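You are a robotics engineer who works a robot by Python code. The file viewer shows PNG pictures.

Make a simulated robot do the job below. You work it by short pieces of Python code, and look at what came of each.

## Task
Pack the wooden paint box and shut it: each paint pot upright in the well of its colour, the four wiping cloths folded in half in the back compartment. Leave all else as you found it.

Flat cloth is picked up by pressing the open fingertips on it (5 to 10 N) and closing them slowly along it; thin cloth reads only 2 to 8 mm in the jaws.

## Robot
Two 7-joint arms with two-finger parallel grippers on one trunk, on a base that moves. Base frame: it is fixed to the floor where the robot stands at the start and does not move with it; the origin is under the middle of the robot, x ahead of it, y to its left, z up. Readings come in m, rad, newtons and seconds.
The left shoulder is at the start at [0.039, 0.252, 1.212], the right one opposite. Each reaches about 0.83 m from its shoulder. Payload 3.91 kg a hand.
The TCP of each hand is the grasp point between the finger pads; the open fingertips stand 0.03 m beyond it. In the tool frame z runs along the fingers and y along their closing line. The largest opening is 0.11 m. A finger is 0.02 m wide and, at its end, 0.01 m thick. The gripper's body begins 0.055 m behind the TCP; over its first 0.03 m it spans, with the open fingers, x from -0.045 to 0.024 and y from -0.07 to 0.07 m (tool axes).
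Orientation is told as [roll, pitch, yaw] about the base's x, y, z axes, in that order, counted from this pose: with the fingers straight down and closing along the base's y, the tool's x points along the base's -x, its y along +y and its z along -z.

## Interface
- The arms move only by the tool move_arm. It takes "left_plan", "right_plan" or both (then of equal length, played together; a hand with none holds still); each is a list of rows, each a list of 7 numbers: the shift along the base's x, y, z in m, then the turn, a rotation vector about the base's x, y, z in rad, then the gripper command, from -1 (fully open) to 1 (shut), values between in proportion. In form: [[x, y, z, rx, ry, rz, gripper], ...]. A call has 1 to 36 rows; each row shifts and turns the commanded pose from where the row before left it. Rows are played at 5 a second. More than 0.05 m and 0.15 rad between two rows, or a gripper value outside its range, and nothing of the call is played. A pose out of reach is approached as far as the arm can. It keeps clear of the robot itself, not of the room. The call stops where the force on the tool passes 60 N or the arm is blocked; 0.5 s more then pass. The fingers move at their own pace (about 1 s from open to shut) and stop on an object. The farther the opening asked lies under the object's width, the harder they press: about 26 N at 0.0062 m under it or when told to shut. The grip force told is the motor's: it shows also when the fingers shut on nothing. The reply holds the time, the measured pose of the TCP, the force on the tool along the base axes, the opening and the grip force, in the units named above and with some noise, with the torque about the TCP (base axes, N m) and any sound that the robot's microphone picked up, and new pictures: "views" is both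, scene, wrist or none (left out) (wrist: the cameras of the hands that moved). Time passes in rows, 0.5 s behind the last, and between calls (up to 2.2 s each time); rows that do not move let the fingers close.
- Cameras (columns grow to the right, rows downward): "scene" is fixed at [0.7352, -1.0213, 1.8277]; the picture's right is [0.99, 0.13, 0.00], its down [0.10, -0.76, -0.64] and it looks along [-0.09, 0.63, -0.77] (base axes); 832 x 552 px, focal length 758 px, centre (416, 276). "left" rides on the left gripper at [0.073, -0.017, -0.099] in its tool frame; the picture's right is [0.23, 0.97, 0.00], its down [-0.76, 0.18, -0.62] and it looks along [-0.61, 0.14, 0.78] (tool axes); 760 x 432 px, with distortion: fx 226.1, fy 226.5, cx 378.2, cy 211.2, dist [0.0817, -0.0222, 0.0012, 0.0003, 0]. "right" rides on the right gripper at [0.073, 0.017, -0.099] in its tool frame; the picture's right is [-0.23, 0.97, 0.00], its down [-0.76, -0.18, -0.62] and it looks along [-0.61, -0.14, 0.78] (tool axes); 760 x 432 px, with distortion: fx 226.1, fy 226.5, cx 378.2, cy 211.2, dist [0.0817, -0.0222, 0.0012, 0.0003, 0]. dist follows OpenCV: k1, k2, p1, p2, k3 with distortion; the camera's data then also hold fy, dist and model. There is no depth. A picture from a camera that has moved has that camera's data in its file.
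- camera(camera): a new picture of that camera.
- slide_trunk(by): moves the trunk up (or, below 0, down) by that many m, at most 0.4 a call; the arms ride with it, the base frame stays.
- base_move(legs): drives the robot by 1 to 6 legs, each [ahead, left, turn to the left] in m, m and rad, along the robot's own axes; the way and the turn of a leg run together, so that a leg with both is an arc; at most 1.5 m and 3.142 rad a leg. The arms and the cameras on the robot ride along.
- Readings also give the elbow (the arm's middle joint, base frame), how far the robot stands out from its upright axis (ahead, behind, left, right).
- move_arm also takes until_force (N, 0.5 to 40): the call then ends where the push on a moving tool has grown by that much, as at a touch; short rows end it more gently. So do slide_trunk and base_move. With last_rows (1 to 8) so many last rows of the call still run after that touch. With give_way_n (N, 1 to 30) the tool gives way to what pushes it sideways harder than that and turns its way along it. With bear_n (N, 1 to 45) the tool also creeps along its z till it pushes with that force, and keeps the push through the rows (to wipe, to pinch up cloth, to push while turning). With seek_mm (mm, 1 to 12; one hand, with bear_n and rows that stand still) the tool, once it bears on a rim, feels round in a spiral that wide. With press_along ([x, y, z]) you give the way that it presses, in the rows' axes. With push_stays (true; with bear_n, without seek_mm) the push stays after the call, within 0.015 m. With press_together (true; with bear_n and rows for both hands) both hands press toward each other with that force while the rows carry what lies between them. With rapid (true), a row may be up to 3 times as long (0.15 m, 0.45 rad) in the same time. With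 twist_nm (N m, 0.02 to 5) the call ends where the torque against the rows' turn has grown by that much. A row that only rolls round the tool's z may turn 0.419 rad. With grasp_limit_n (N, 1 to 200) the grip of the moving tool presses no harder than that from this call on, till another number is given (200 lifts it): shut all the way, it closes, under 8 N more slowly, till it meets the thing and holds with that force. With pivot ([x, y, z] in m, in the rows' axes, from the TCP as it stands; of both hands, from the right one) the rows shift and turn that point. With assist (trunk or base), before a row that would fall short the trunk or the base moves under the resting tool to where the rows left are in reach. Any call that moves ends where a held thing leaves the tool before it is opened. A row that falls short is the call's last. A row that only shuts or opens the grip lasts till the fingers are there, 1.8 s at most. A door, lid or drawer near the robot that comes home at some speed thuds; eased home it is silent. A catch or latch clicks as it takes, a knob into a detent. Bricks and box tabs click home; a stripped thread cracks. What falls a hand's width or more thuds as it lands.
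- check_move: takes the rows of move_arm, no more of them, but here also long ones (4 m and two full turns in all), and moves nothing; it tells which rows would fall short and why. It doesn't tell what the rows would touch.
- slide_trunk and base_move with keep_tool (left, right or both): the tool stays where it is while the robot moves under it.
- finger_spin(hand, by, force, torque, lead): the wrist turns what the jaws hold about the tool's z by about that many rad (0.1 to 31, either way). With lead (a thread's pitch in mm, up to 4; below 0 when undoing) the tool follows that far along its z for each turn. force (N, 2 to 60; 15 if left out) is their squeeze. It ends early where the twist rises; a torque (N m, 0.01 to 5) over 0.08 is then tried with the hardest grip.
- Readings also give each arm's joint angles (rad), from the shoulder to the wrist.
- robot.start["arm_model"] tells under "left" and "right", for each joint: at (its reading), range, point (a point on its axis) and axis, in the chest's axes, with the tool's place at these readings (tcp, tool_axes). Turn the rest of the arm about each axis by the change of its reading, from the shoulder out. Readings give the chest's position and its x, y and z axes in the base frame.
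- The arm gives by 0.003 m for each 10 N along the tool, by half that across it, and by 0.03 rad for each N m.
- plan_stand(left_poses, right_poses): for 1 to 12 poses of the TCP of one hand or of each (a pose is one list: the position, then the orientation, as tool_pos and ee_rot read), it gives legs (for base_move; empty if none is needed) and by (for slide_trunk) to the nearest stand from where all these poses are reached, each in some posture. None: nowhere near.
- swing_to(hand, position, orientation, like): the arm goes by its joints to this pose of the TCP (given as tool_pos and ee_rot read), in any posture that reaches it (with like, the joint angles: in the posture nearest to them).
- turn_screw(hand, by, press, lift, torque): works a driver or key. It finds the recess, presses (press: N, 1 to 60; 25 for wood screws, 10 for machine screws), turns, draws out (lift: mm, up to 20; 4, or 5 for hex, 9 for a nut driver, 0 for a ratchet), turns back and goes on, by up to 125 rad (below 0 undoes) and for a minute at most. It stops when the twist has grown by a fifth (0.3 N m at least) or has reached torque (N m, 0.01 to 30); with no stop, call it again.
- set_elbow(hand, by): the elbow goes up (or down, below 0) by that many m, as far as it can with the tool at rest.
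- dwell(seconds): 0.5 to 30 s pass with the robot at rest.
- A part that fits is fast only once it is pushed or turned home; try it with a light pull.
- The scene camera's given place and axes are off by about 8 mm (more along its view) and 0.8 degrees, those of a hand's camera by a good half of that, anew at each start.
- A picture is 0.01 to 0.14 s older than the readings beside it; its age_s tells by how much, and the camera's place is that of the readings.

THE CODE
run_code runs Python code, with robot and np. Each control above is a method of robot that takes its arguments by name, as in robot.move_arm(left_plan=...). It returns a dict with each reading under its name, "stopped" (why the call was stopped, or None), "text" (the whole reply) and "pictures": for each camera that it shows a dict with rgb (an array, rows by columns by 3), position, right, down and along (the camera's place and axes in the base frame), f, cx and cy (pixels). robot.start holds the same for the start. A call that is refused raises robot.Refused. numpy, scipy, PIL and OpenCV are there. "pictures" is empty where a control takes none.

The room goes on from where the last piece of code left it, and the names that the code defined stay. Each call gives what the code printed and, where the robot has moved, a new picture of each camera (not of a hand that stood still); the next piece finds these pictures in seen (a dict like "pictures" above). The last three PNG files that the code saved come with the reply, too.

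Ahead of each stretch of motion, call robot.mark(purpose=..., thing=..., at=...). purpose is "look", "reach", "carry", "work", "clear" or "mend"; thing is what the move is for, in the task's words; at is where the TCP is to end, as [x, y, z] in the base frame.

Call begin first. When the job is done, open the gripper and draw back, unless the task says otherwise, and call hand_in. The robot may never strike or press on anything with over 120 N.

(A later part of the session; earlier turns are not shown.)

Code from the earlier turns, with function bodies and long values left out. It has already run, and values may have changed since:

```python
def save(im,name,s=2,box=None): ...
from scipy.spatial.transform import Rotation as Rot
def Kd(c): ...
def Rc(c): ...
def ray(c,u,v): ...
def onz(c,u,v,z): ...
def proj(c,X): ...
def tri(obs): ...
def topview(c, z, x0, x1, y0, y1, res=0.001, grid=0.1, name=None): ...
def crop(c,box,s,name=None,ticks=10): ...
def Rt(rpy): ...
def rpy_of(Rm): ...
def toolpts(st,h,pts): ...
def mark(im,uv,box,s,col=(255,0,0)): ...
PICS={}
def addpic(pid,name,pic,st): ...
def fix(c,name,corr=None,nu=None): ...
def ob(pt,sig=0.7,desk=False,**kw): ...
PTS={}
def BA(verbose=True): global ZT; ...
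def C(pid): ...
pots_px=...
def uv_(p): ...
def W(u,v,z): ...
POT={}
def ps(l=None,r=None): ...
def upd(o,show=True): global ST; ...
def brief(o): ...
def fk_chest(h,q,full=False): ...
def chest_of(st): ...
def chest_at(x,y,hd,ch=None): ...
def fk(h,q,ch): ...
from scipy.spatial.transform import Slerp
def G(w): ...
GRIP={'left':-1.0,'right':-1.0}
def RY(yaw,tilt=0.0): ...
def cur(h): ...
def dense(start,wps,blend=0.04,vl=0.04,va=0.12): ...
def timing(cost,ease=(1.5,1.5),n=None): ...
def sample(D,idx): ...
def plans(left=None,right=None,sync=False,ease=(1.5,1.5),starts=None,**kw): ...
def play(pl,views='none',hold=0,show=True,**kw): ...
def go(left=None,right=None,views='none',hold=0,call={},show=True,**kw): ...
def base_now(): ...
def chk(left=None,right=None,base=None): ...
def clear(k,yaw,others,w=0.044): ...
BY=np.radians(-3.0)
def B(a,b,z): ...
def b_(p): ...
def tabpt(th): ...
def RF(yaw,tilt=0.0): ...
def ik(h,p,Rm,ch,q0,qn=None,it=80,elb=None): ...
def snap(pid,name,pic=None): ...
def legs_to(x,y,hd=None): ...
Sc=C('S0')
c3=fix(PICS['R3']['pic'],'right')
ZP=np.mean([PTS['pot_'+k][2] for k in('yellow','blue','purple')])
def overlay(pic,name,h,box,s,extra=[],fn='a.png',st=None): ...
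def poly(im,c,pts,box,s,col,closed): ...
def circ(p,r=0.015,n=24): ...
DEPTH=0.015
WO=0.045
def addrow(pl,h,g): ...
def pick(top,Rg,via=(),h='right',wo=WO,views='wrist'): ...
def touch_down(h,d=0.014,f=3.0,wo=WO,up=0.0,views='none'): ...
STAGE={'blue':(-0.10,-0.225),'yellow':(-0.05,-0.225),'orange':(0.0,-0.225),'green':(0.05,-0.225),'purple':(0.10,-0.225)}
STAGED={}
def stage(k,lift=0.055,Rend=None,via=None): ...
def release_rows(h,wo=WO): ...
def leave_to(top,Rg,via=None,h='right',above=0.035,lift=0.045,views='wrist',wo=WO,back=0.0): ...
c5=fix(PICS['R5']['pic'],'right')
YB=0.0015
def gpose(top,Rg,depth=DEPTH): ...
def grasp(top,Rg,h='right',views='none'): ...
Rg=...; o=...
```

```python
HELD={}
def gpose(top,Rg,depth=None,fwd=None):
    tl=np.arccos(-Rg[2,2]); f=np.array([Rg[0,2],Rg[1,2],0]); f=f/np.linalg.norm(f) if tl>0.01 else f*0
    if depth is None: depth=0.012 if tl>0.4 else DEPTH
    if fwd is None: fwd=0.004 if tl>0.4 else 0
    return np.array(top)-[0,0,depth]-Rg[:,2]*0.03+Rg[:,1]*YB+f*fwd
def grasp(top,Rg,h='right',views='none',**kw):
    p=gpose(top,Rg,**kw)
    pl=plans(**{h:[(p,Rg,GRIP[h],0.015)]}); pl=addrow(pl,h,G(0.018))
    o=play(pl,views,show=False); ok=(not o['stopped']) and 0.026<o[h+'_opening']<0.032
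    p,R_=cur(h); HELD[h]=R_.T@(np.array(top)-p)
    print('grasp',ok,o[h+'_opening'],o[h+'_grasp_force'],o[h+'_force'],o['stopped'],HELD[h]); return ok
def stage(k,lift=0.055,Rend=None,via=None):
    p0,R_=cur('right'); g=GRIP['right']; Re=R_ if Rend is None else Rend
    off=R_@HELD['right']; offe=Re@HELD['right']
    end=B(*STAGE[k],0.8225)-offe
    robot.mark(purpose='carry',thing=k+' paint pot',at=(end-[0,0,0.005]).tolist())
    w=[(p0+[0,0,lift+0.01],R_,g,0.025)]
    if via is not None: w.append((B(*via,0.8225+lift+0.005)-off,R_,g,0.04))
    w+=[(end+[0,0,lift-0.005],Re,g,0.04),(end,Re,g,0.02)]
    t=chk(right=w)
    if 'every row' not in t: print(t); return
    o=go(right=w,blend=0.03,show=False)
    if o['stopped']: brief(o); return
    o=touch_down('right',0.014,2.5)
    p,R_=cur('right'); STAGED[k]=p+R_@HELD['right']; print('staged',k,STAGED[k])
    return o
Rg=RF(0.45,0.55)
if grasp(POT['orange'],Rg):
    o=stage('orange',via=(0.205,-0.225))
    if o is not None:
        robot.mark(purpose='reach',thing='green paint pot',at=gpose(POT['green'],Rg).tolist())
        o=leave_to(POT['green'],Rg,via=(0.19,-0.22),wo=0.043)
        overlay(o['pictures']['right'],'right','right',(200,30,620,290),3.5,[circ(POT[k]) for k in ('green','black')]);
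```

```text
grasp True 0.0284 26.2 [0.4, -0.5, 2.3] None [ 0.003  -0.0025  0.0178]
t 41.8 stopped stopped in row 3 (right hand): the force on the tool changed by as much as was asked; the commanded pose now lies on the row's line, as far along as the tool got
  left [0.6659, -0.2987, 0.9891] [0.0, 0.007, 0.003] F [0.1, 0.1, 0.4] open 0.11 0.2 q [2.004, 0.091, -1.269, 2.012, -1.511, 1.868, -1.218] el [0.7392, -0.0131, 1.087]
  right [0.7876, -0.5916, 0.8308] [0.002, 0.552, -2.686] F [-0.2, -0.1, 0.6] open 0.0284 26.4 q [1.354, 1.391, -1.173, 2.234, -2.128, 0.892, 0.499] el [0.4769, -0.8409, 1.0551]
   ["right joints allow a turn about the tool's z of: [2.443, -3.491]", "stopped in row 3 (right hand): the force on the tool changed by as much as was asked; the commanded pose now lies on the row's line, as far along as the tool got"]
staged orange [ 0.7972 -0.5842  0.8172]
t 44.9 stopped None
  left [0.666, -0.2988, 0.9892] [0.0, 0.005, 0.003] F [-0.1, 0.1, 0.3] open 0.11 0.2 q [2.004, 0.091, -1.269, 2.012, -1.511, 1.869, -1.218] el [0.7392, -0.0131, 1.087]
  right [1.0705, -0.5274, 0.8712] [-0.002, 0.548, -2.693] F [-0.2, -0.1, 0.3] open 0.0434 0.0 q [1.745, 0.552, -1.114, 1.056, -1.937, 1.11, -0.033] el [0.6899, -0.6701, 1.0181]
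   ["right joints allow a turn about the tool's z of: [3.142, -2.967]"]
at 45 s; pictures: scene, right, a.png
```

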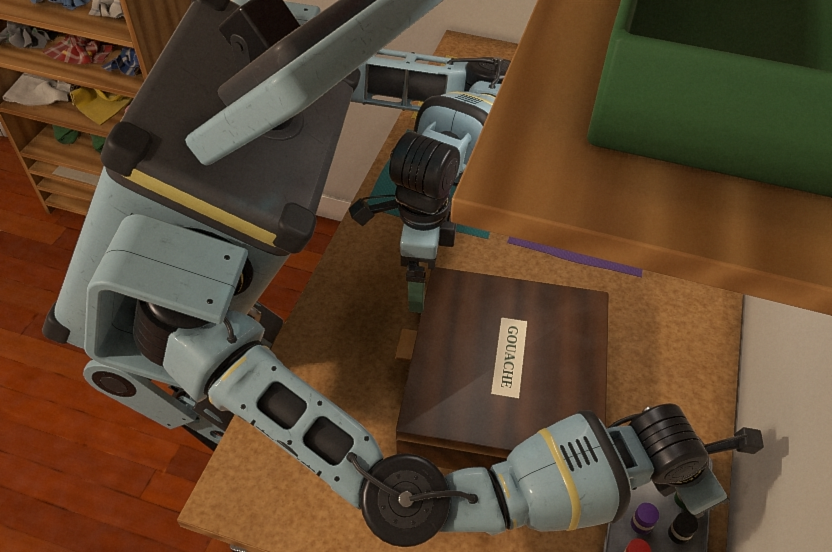

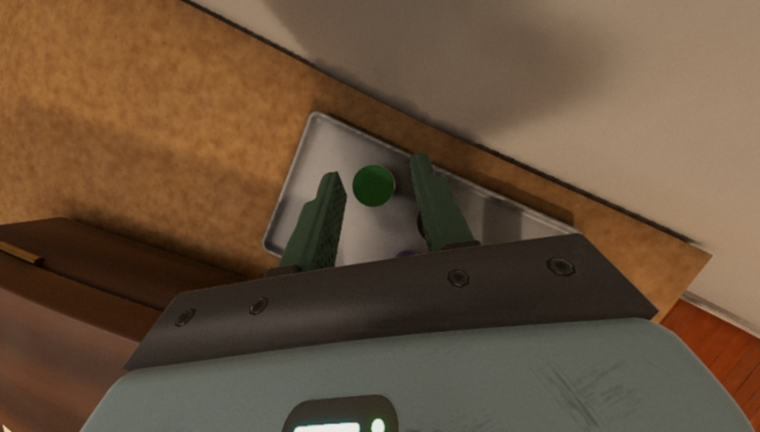

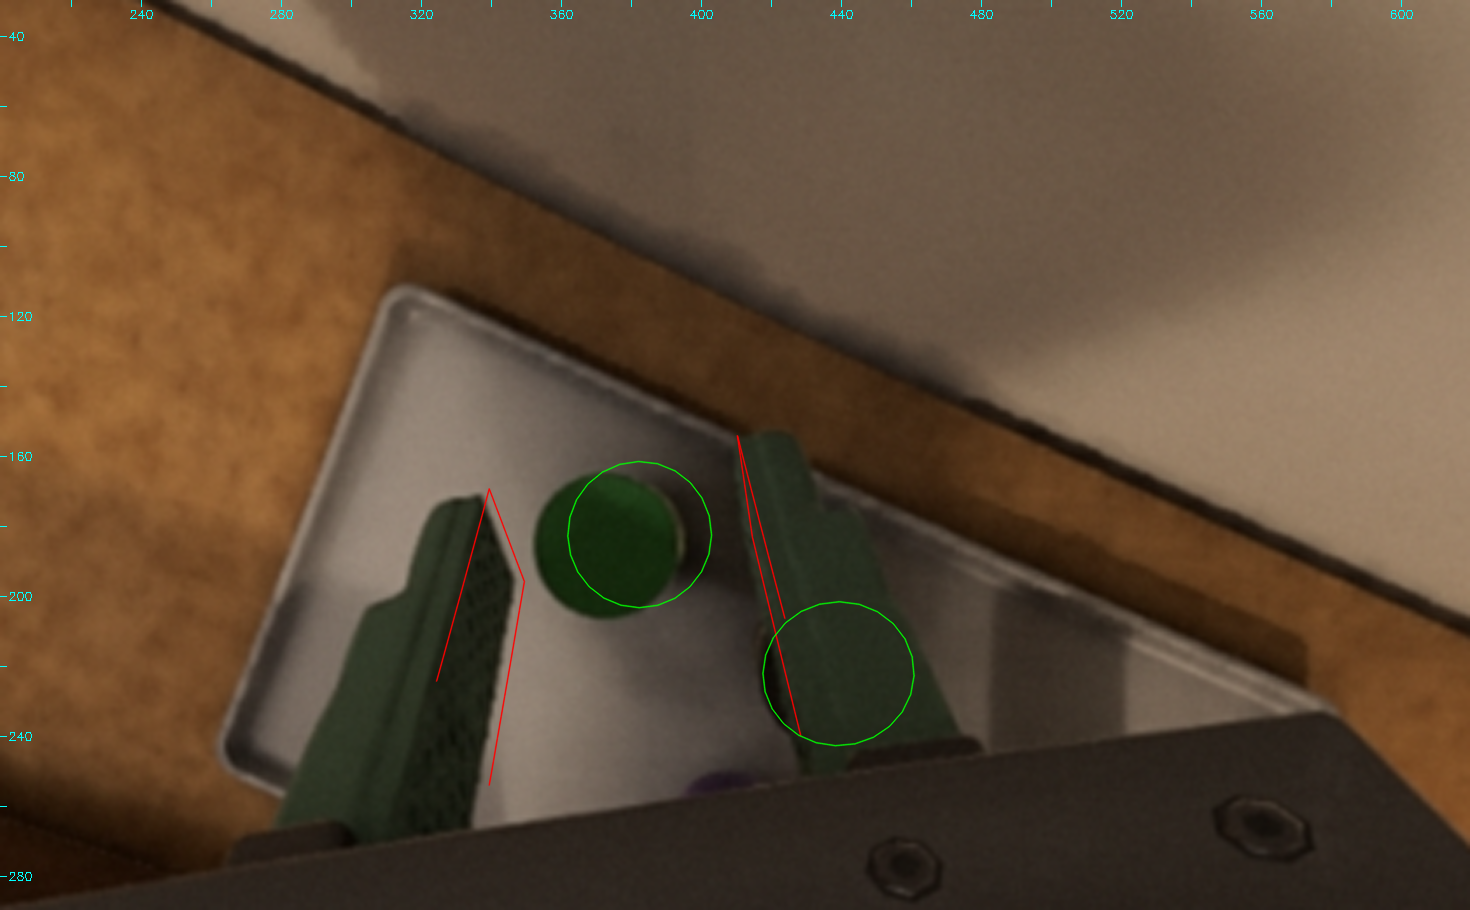

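```python
pic=snap('R6','right'); c6=fix(pic,'right')
print('nadir',proj(c6,c6['position']-[0,0,0.2]))
g=onz(c6,200+606/3.5-.5,30+546/3.5-.5,0.8225); print(g,g-POT['green'])
pc=dict(pic); pc['rgb']=np.clip(pic['rgb'].astype(float)*1.8,0,255).astype(np.uint8)
overlay(pc,'right','right',(320,130,470,270),8,[circ(g),circ(g-[0,0,0.04]),circ(POT['black']),circ(POT['purple'])]);
```

```text
nadir [[404.9473 179.6513]]
[ 1.0768 -0.516   0.8225] [-0.0039  0.006   0.    ]
at 45 s; pictures: a.png
```

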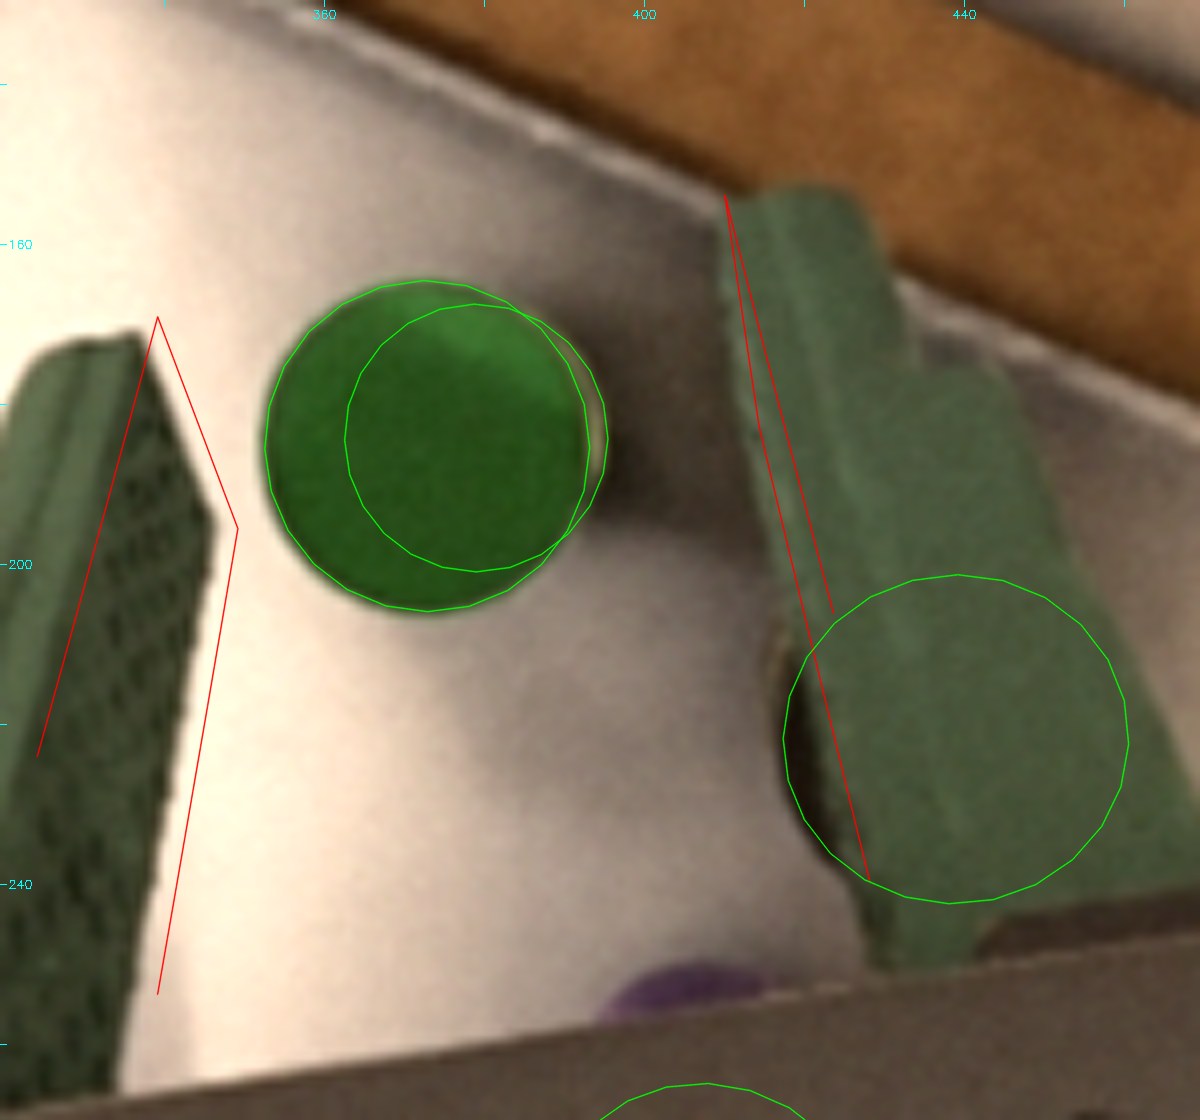

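```python
POT['green']=g
Rg=RF(0.42,0.43); p=gpose(POT['green'],Rg)
pl=plans(right=[(p+[0,0,0.02],Rg,G(0.041),0.02),(p,Rg,G(0.041),0.015)],blend=0.008); pl=addrow(pl,'right',G(0.018))
o=play(pl,'none'); p,R_=cur('right'); HELD['right']=R_.T@(POT['green']-p)
if (not o['stopped']) and 0.026<o['right_opening']<0.032:
    o=stage('green',via=(0.2,-0.225))
    if o is not None:
        Rg=RF(0.15,0.36)
        robot.mark(purpose='reach',thing='black paint pot',at=gpose(POT['black'],Rg).tolist())
        o=leave_to(POT['black'],Rg,wo=0.045)
        overlay(o['pictures']['right'],'right','right',(200,30,620,290),3.5,[circ(POT[k]) for k in ('white','purple','red','black')]);
```

```text
t 46.5 stopped None
  left [0.666, -0.2987, 0.9891] [0.0, 0.007, 0.004] F [0.1, -0.1, 0.5] open 0.11 0.2 q [2.004, 0.091, -1.269, 2.012, -1.511, 1.868, -1.218] el [0.7392, -0.0131, 1.087]
  right [1.0697, -0.5215, 0.8374] [0.0, 0.429, -2.726] F [0.1, -0.3, 0.3] open 0.0284 25.4 q [1.754, 0.463, -1.155, 0.915, -1.95, 1.161, -0.033] el [0.7019, -0.6432, 1.0152]
   ["right joints allow a turn about the tool's z of: [3.142, -2.967]"]
t 50.8 stopped stopped in row 4 (right hand): the force on the tool changed by as much as was asked; the commanded pose now lies on the row's line, as far along as the tool got
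  left [0.666, -0.2987, 0.9891] [0.0, 0.007, 0.004] F [0.0, 0.0, 0.4] open 0.11 0.1 q [2.004, 0.091, -1.269, 2.012, -1.511, 1.868, -1.218] el [0.7392, -0.0131, 1.087]
  right [0.8406, -0.5926, 0.8324] [0.004, 0.426, -2.724] F [0.0, -0.2, 0.4] open 0.0284 25.5 q [1.459, 1.199, -1.147, 2.021, -2.004, 1.122, 0.407] el [0.53, -0.8191, 1.029]
   ["right joints allow a turn about the tool's z of: [2.618, -3.491]", "stopped in row 4 (right hand): the force on the tool changed by as much as was asked; the commanded pose now lies on the row's line, as far along as the tool got"]
staged green [ 0.8476 -0.5871  0.8175]
t 53.5 stopped None
  left [0.6659, -0.2989, 0.9892] [0.0, 0.005, 0.004] F [-0.1, 0.1, 0.6] open 0.11 0.0 q [2.004, 0.091, -1.269, 2.012, -1.511, 1.868, -1.218] el [0.7392, -0.0131, 1.087]
  right [1.0523, -0.5721, 0.8707] [-0.003, 0.365, -2.988] F [0.0, -0.3, 0.0] open 0.0455 0.0 q [1.789, 0.565, -1.145, 1.026, -2.004, 1.306, 0.243] el [0.691, -0.6738, 1.031]
   ["right joints allow a turn about the tool's z of: [3.142, -3.316]"]
at 53 s; pictures: scene, right, a.png
```

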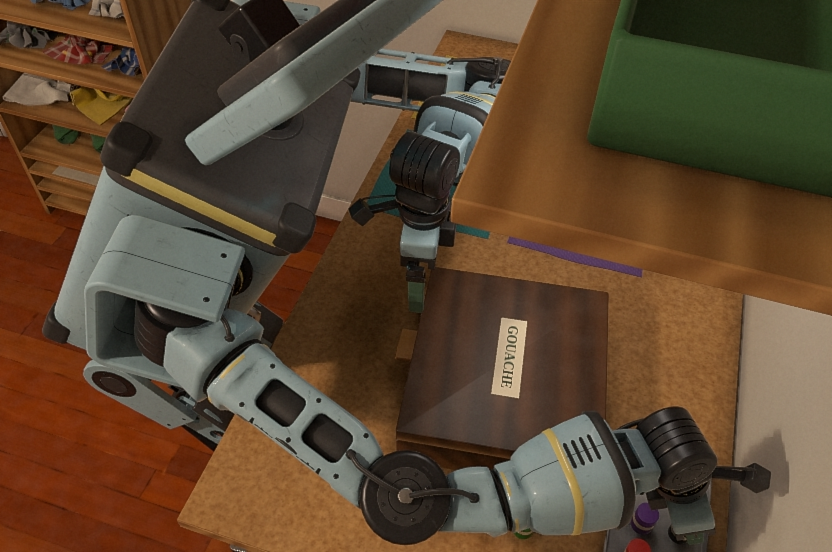

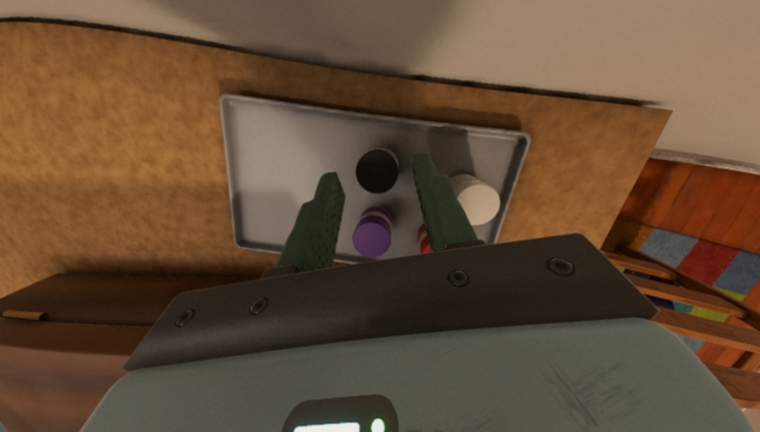

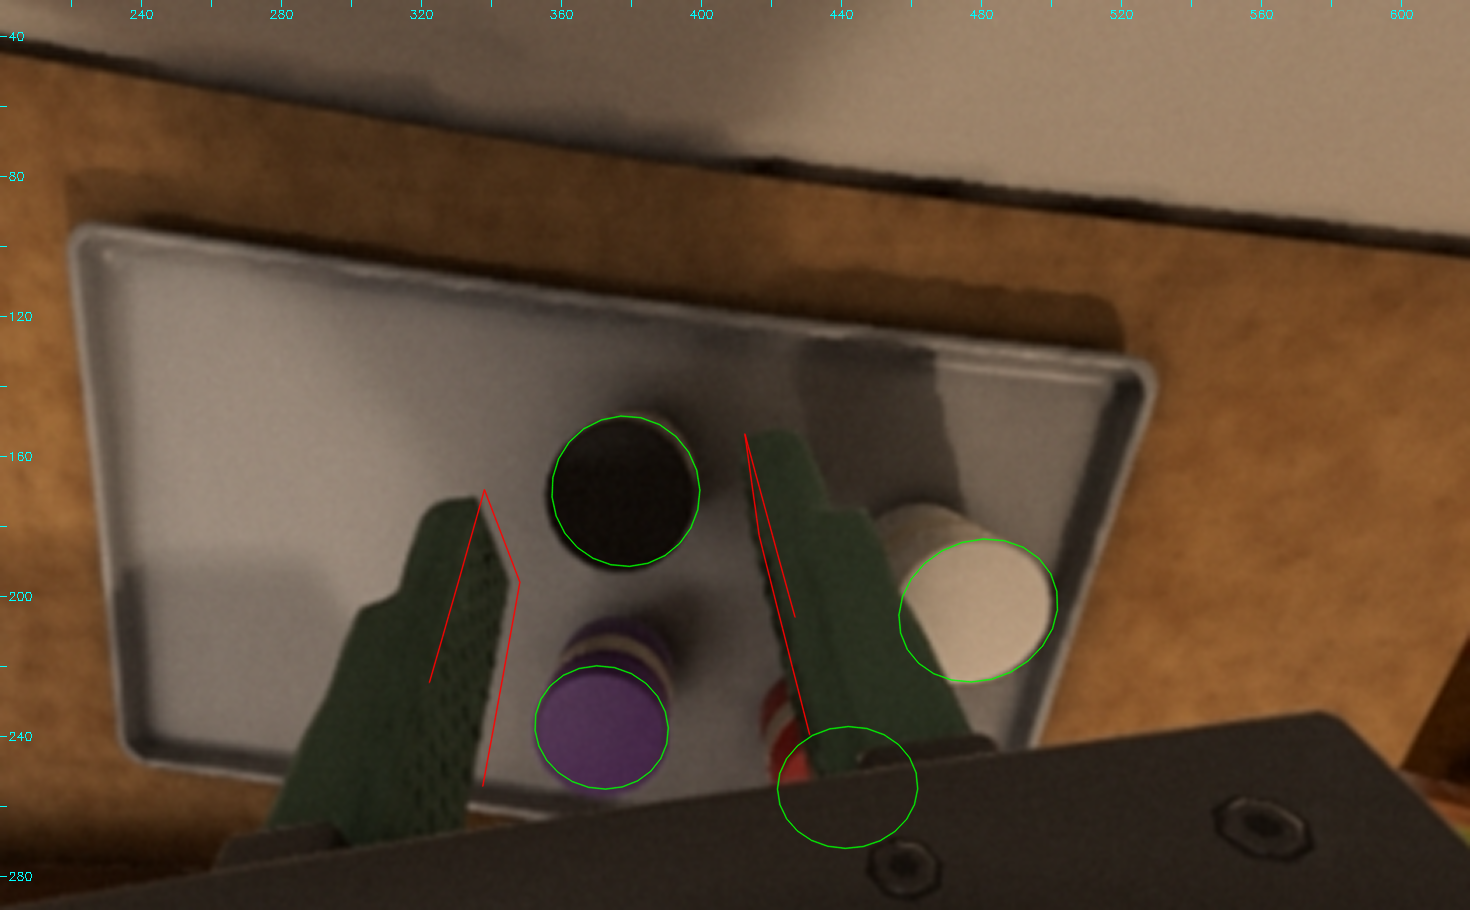

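```python
Rg=RF(0.15,0.36)
if grasp(POT['black'],Rg):
    o=stage('black')
    if o is not None:
        Rg=RF(0.35,0.0)
        robot.mark(purpose='reach',thing='purple paint pot',at=gpose(POT['purple'],Rg).tolist())
        o=leave_to(POT['purple'],Rg,wo=0.044)
        overlay(o['pictures']['right'],'right','right',(200,30,620,290),3.5,[circ(POT[k]) for k in ('white','purple','red')]);
```

```text
grasp True 0.0286 25.9 [0.0, -0.2, 0.3] None [ 0.0051 -0.0015  0.0154]
t 58.9 stopped stopped in row 3 (right hand): the force on the tool changed by as much as was asked; the commanded pose now lies on the row's line, as far along as the tool got
  left [0.6659, -0.2987, 0.989] [0.0, 0.007, 0.003] F [-0.1, 0.1, 0.3] open 0.11 0.1 q [2.002, 0.091, -1.271, 2.012, -1.513, 1.868, -1.218] el [0.7392, -0.0131, 1.087]
  right [0.8868, -0.5919, 0.8304] [0.002, 0.356, -2.995] F [-0.1, -0.4, 0.6] open 0.0286 26.2 q [1.529, 1.03, -1.148, 1.841, -2.061, 1.292, 0.632] el [0.577, -0.79, 1.0132]
   ["right joints allow a turn about the tool's z of: [3.142, -3.665]", "stopped in row 3 (right hand): the force on the tool changed by as much as was asked; the commanded pose now lies on the row's line, as far along as the tool got"]
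staged black [ 0.8966 -0.5889  0.8177]
t 61.3 stopped None
  left [0.6659, -0.2989, 0.9892] [0.0, 0.005, 0.004] F [0.2, 0.0, 0.5] open 0.11 0.0 q [2.002, 0.091, -1.271, 2.012, -1.513, 1.868, -1.218] el [0.7392, -0.0131, 1.087]
  right [1.0122, -0.5622, 0.8725] [-0.004, 0.0, -2.794] F [-0.3, 0.0, 0.1] open 0.0436 0.0 q [1.876, 0.443, -1.211, 0.822, -1.887, 1.637, -0.014] el [0.713, -0.636, 1.0519]
   ["right joints allow a turn about the tool's z of: [3.142, -2.967]"]
at 61 s; pictures: scene, right, a.png
```

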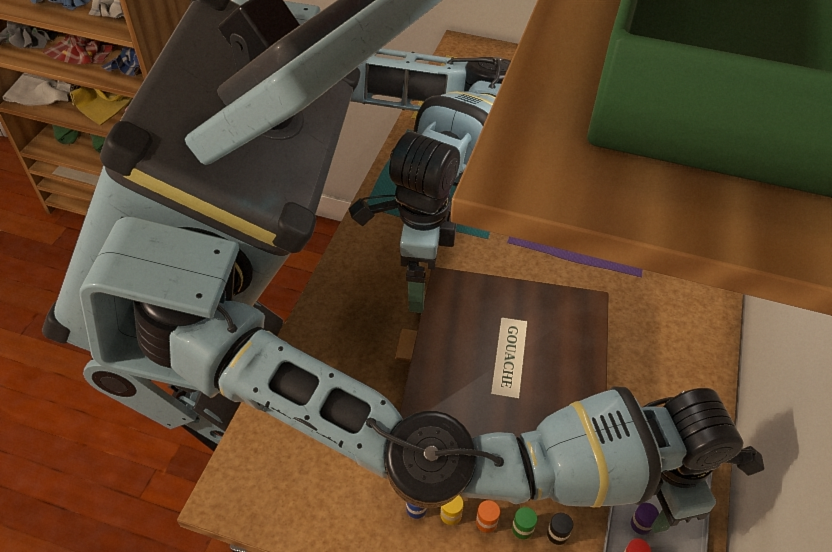

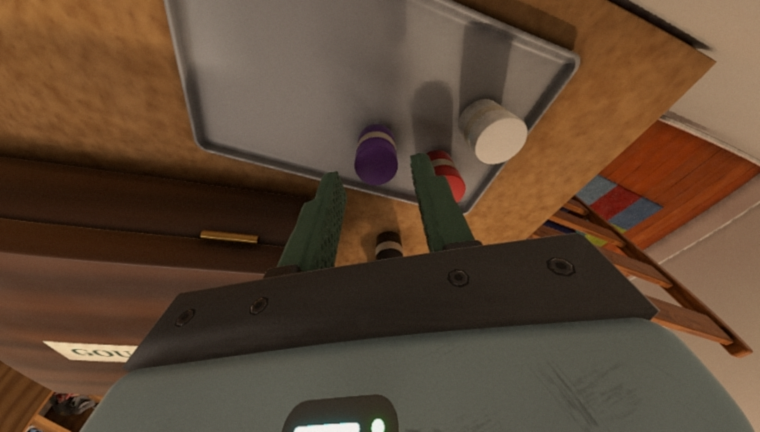

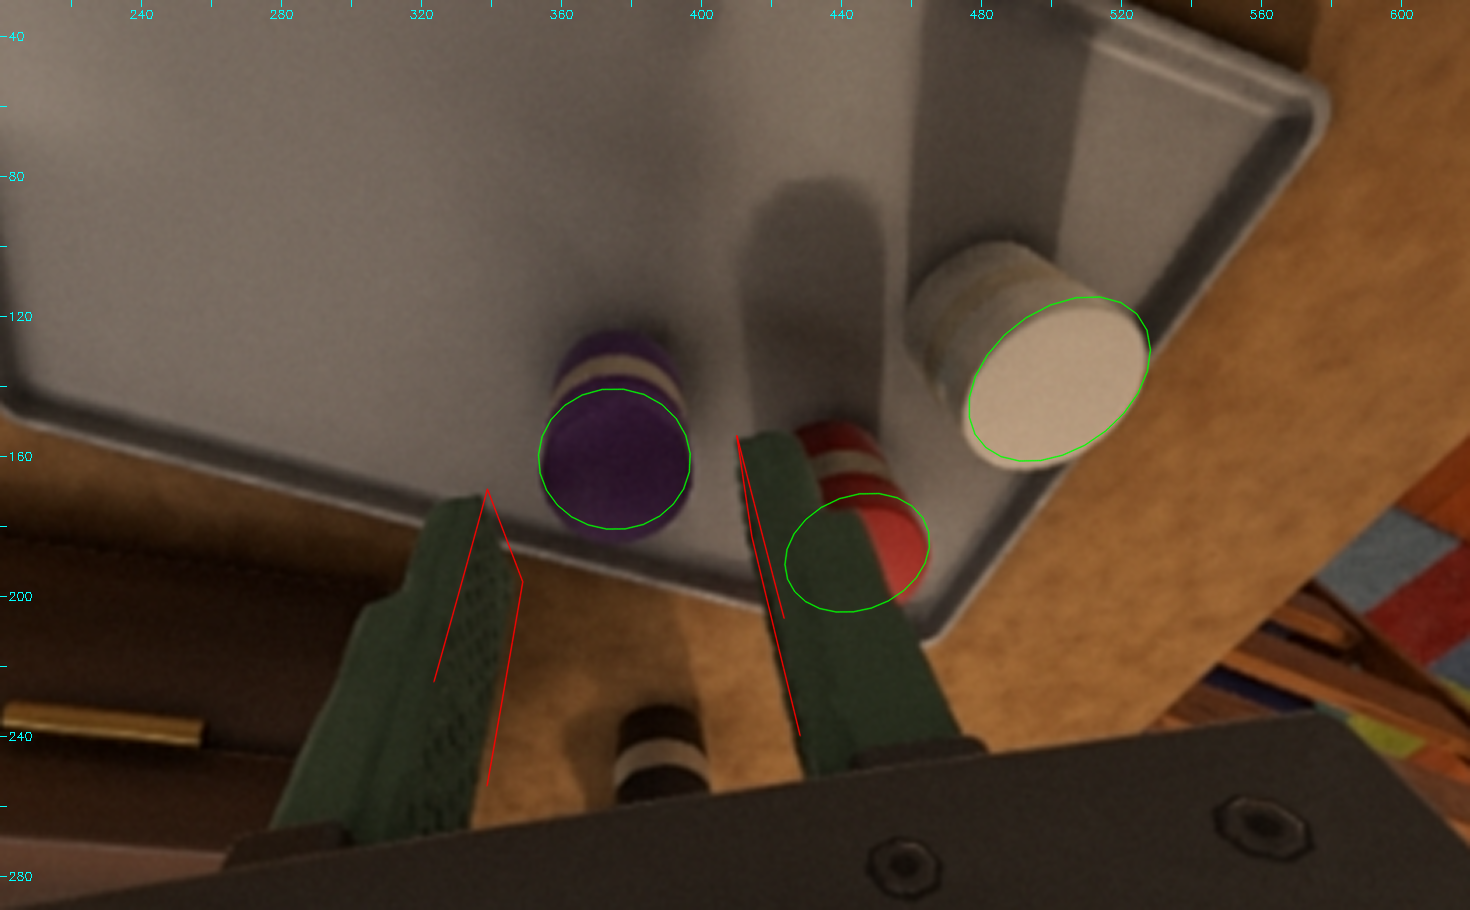

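```python
snap('R7','right'); c7=fix(PICS['R7']['pic'],'right')
print('hinge R',tri([(c3,359.5,187.9),(c7,257.5,238.9)]), b_(tri([(c3,359.5,187.9),(c7,257.5,238.9)])[0]))
print('hinge L',b_(tri([(c3,117.5,170),(c5,143,273)])[0]))
c4=fix(PICS['R4']['pic'],'right')
print('purple',tri([(c3,465.9,104.3),(c7,375.3,163.5),(c4,500.75,171.25),(c5,504.3,229.3)]))
print('white',tri([(c3,592.3,63.5),(c7,501,140.5),(c5,635.6,209.1),(c4,694,122)]))
print('yellow',tri([(c3,334.7,33.9),(c4,302.75,79),(c5,380.6,167)]))
for k in PTS:
    if k.startswith(('box','tab')): print(k,b_(PTS[k]))
pic=snap('L3','left'); cl=fix(pic,'left')
tab=[PTS[k] for k in('tab_r','tab_l','tab_lr','tab_rr')]
overlay(pic,'left','left',(230,50,500,250),5,[tab]);
```

```text
hinge R (array([ 0.95  , -0.4796,  0.8452]), [0.0003, 0.0003]) [ 0.1473 -0.1125  0.8452]
hinge L [0.1482 0.0725 0.8468]
purple (array([ 1.0123, -0.5605,  0.8247]), [0.0008, 0.0007, 0.001, 0.0006])
white (array([ 1.0365, -0.6377,  0.8232]), [0.0005, 0.001, 0.0001, 0.001])
yellow (array([ 1.0513, -0.4645,  0.8236]), [0.0001, 0.0002, 0.0002])
box_bfr [-0.1431 -0.1534  0.7794]
box_tbr [ 0.1433 -0.1539  0.8683]
tab_l [-0.1706  0.0286  0.8568]
tab_r [-0.1689 -0.0273  0.8571]
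box_tfl [-0.1433  0.1539  0.8675]
box_tfr [-0.143  -0.1532  0.8665]
tab_lr [-0.1459  0.0288  0.8597]
tab_rr [-0.1455 -0.0259  0.8593]
box_bbr [ 0.1453 -0.1529  0.7791]
box_sbr [ 0.1448 -0.1544  0.8448]
at 61 s; pictures: a.png
```

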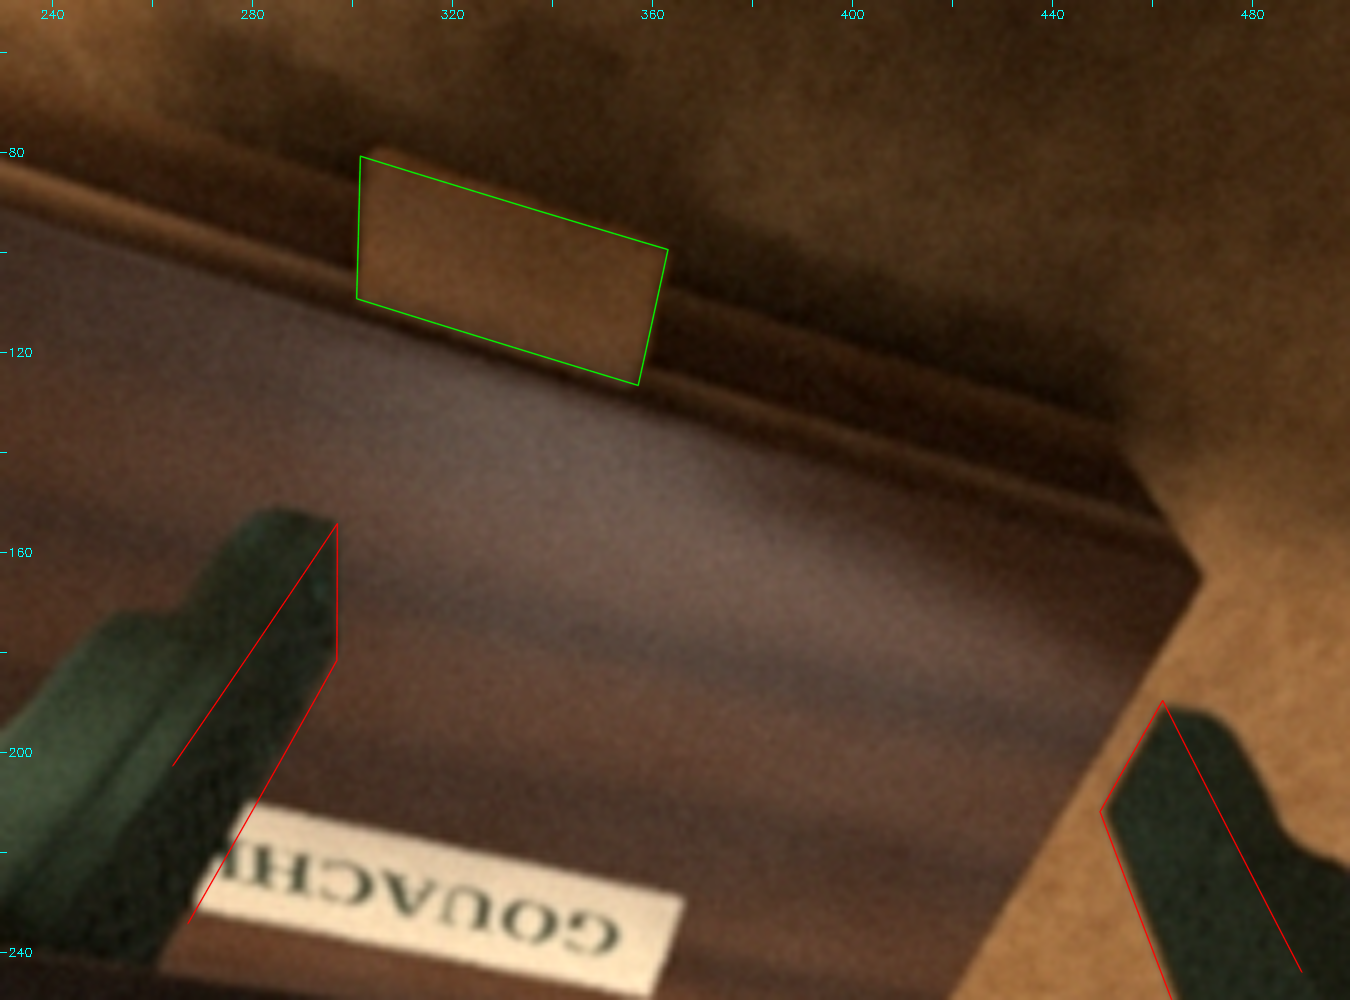

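```python
HINGE=(0.147,0.8445); TABP=(-0.162,0.855); TD=0.019
def tabpt(th):
    a,z=TABP[0]-HINGE[0],TABP[1]-HINGE[1]
    return B(HINGE[0]+a*np.cos(th)+z*np.sin(th),0.0007,HINGE[1]-a*np.sin(th)+z*np.cos(th))
def lidpose(deg,t0=0.1,t1=1.2):
    Rg=RY(BY,t0+(t1-t0)*min(1,deg/88)); return tabpt(np.radians(deg))-TD*Rg[:,2],Rg
POT['purple']=np.array([1.0121,-0.5605,0.8240]); POT['white']=np.array([1.0365,-0.6377,0.8235]); POT['red']=np.array([0.9966,-0.6139,0.8235])
Rg=RF(0.35,0.0); pg=gpose(POT['purple'],Rg,depth=0.013)
WAIT=(np.array([0.925,-0.645,0.925]),RF(0.2,0))
w=[lidpose(d) for d in (0,10,20,30,40,50,60,70,80,90,100,110,115)]
print(chk(left=w,right=[(pg,Rg)]+[WAIT]*(len(w)-1)))
pt,Rl=lidpose(0)
robot.mark(purpose='reach',thing='purple paint pot and the tab of the lid',at=pg.tolist())
pl=plans(right=[(pg,Rg,GRIP['right'],0.015)],left=[(pt+[0,0,0.032],Rl,G(0.076),0.03)]); pl=addrow(pl,'right',G(0.018))
o=play(pl,'wrist'); p,R_=cur('right'); HELD['right']=R_.T@(POT['purple']-p); print(HELD)
pic=snap('L4','left')
overlay(pic,'left','left',(250,70,520,270),5,[tab]);
```

```text
left hand would fall short: row 13 (row 13: the arm would meet the robot's body; short by 0.009 m and 0.0 rad; the last pose is in reach with the trunk moved by 0.05 m; with assist the robot looks for a place from which the rows are in reach)
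t 63.1 stopped None
  left [0.6454, -0.3504, 0.906] [0.003, -0.098, -0.054] F [0.0, 0.1, 0.3] open 0.076 0.0 q [2.023, -0.049, -1.562, 1.979, -1.71, 1.646, -1.173] el [0.7361, -0.0611, 1.0859]
  right [1.0124, -0.5618, 0.8408] [0.0, 0.002, -2.791] F [0.0, -0.3, 0.1] open 0.0286 26.3 q [1.833, 0.431, -1.222, 0.794, -1.901, 1.578, -0.03] el [0.7112, -0.6321, 1.0381]
   ["left joints allow a turn about the tool's z of: [1.745, -4.189]", "right joints allow a turn about the tool's z of: [3.142, -2.967]"]
{'right': array([ 0.0001, -0.0013,  0.0168])}
at 63 s; pictures: scene, right, left, a.png
```

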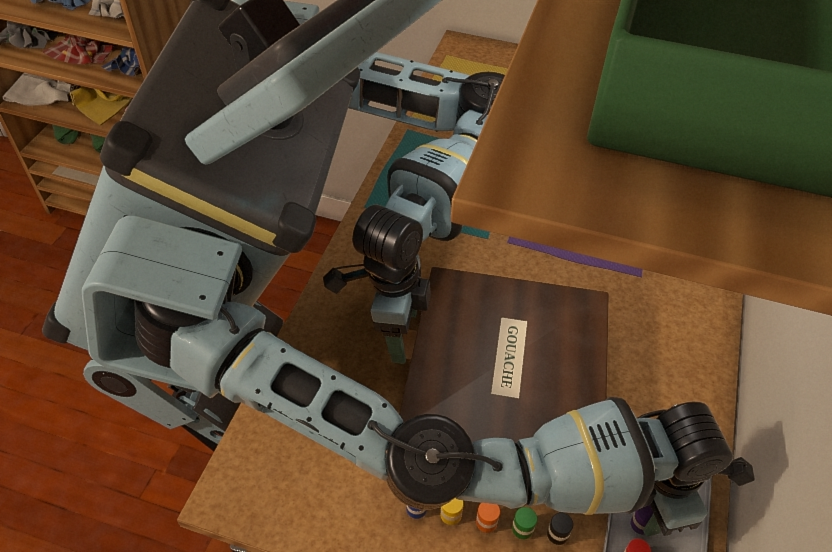

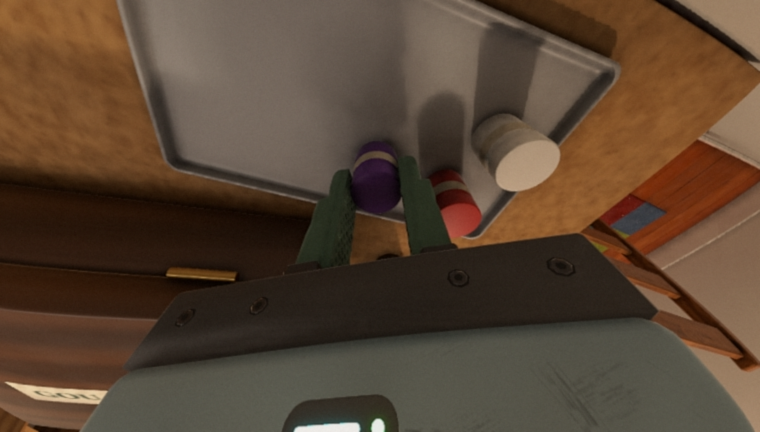

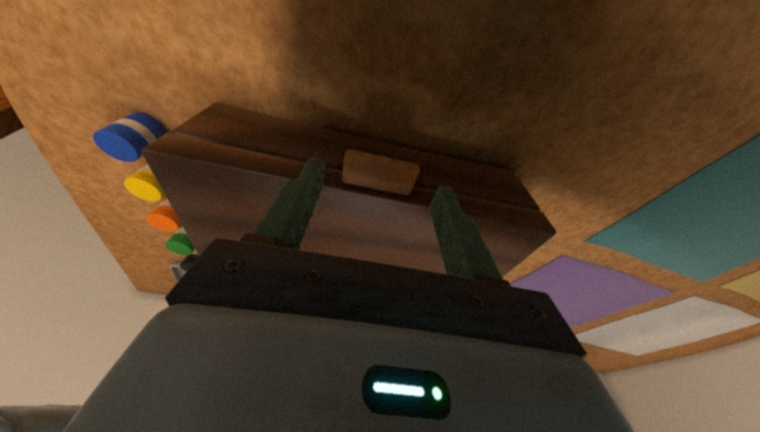

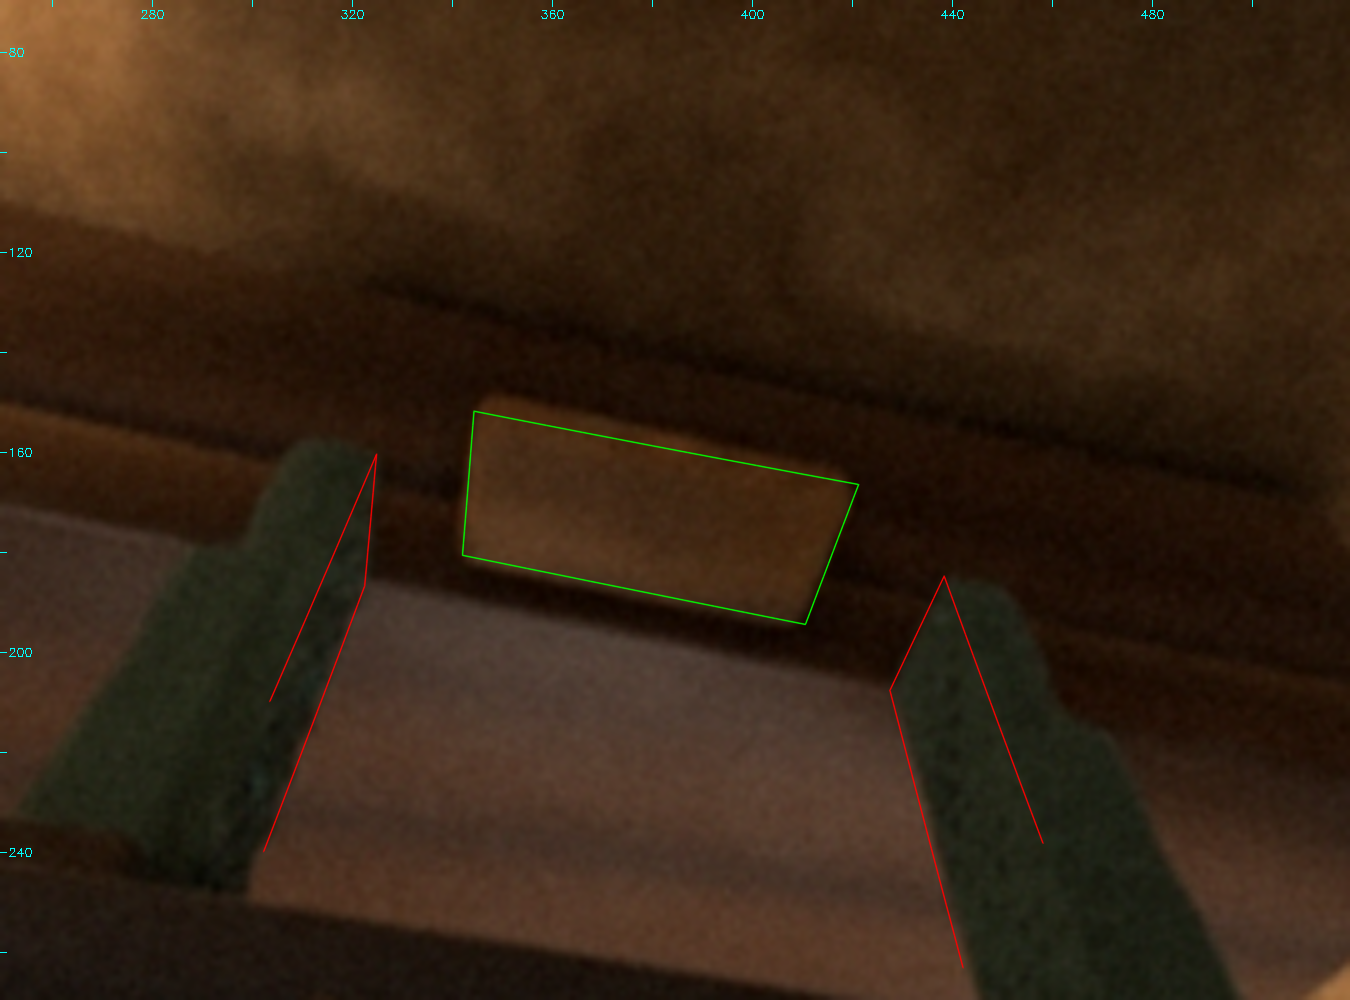

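```python
cl4=fix(PICS['L4']['pic'],'left')
for a,b in [((302.7,80.7),(344,152)),((363.3,99.5),(419.5,167.5)),((301.5,109),(340.5,181)),((357.5,126.3),(409.5,194))]:
    X,e=tri([(cl,*a),(cl4,*b)]); print(b_(X),e)
p0,R_=cur('right')
robot.mark(purpose='reach',thing='tab of the lid',at=pt.tolist())
pl=plans(right=[(p0+[0,0,0.075],R_,GRIP['right'],0.025),(WAIT[0],WAIT[1],GRIP['right'],0.035)],left=[(pt,Rl,G(0.074),0.015)],blend=0.03)
o=play(pl,'none')
if not o['stopped']:
    o=play({'left':[[0]*6+[G(0.04)],[0]*6+[G(0.04)]]},'wrist',grasp_limit_n=13)
    overlay(o['pictures']['left'],'left','left',(250,70,520,270),5,[tab]);
```

```text
[-0.1689 -0.0268  0.8569] [0.0006, 0.0006]
[-0.17    0.0284  0.8569] [0.0008, 0.0008]
[-0.1456 -0.0261  0.8596] [0.0009, 0.0009]
[-0.1454  0.0287  0.8584] [0.0005, 0.0005]
t 65.2 stopped None
  left [0.6457, -0.3499, 0.8743] [-0.005, -0.098, -0.052] F [0.0, 0.2, 0.1] open 0.0731 0.0 q [1.976, -0.042, -1.627, 1.976, -1.782, 1.599, -1.173] el [0.734, -0.059, 1.0681]
  right [0.9256, -0.645, 0.9253] [0.002, -0.002, -2.939] F [0.0, -0.1, -0.4] open 0.0286 26.0 q [1.834, 0.846, -1.133, 1.358, -1.789, 1.778, 0.248] el [0.6409, -0.75, 1.0591]
   ["left joints allow a turn about the tool's z of: [1.745, -4.189]", "right joints allow a turn about the tool's z of: [2.793, -3.142]"]
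t 66.5 stopped None
  left [0.6456, -0.3503, 0.8743] [-0.005, -0.098, -0.052] F [0.0, 0.2, 0.2] open 0.056 12.6 q [1.976, -0.042, -1.627, 1.976, -1.782, 1.599, -1.173] el [0.734, -0.059, 1.0681]
  right [0.9256, -0.6449, 0.9253] [0.002, -0.002, -2.939] F [-0.1, -0.1, -0.4] open 0.0286 26.2 q [1.834, 0.846, -1.133, 1.356, -1.789, 1.778, 0.248] el [0.6409, -0.75, 1.0591]
   ["left joints allow a turn about the tool's z of: [1.745, -4.189]"]
at 67 s; pictures: scene, right, left, a.png
```

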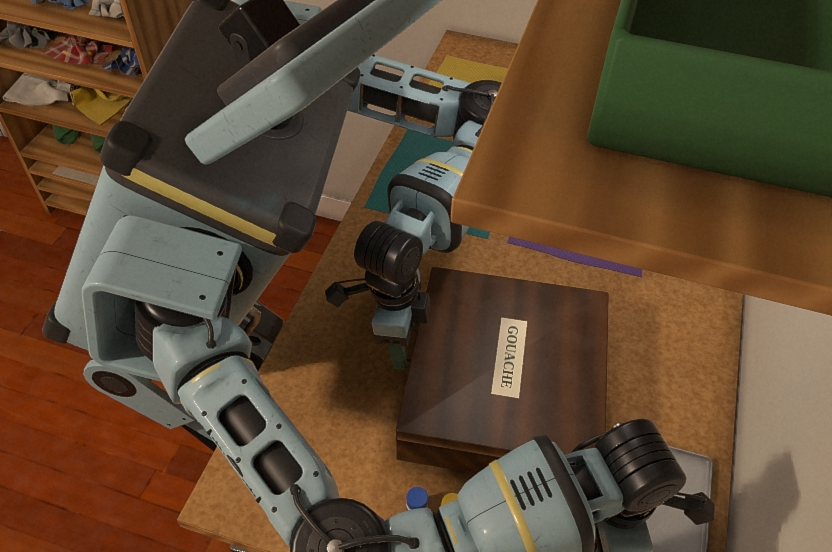

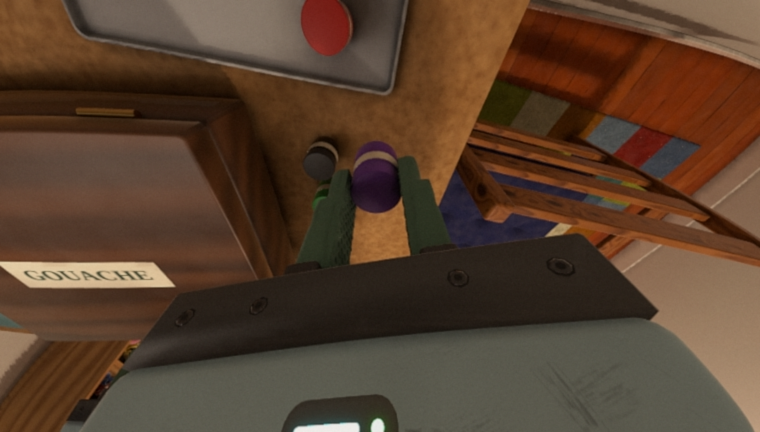

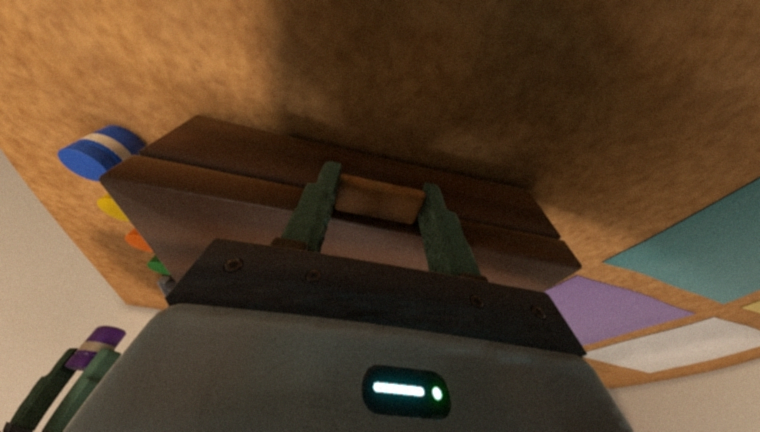

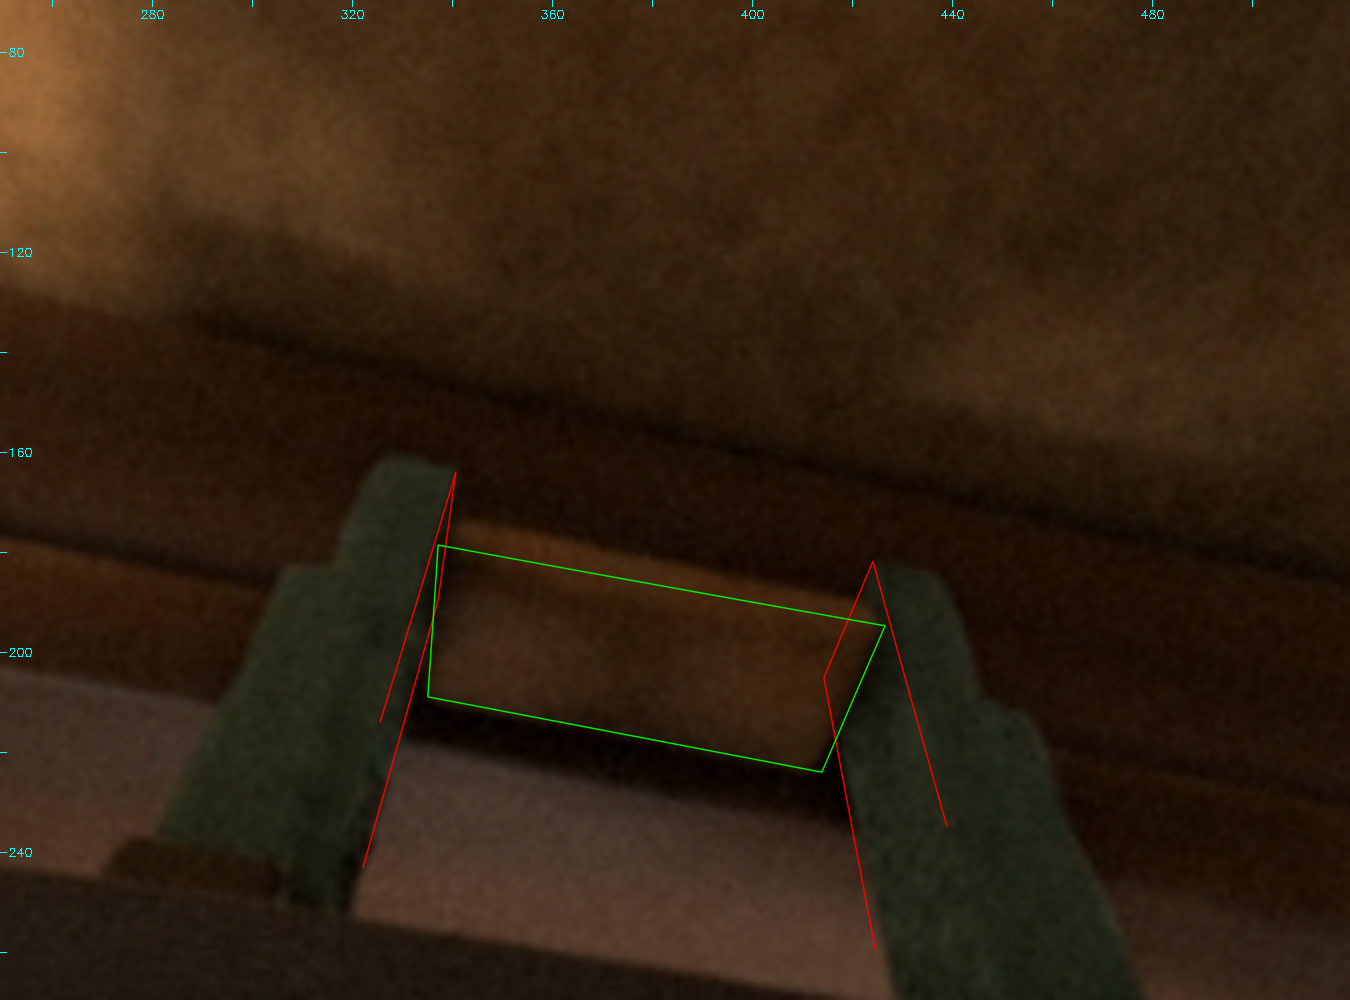

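```python
def arc(d0,d1,step=5,v=0.025,**kw):
    n=max(1,int(np.ceil(abs(d1-d0)/step))); return [(*lidpose(d,**kw),GRIP['left'],v) for d in np.linspace(d0,d1,n+1)[1:]]
robot.mark(purpose='work',thing='lid of the paint box',at=lidpose(103)[0].tolist())
o=go(left=arc(0,55),ease=(4,2),views='both',hold=1)
print(o['left_moment'])
```

```text
t 70.0 stopped None
  left [0.7753, -0.3557, 1.1173] [0.0, -0.783, -0.049] F [1.6, 2.6, -3.9] open 0.056 13.3 q [2.567, -0.007, -1.506, 1.843, -1.854, 1.679, -1.356] el [0.6992, -0.047, 1.2602]
  right [0.9259, -0.6447, 0.9253] [0.002, -0.002, -2.939] F [0.0, -0.2, -0.4] open 0.0286 26.4 q [1.838, 0.846, -1.131, 1.358, -1.789, 1.782, 0.248] el [0.6412, -0.7499, 1.058]
   ["left joints allow a turn about the tool's z of: [1.571, -4.363]"]
[-0.05, 0.13, -0.03]
at 70 s; pictures: scene, left
```

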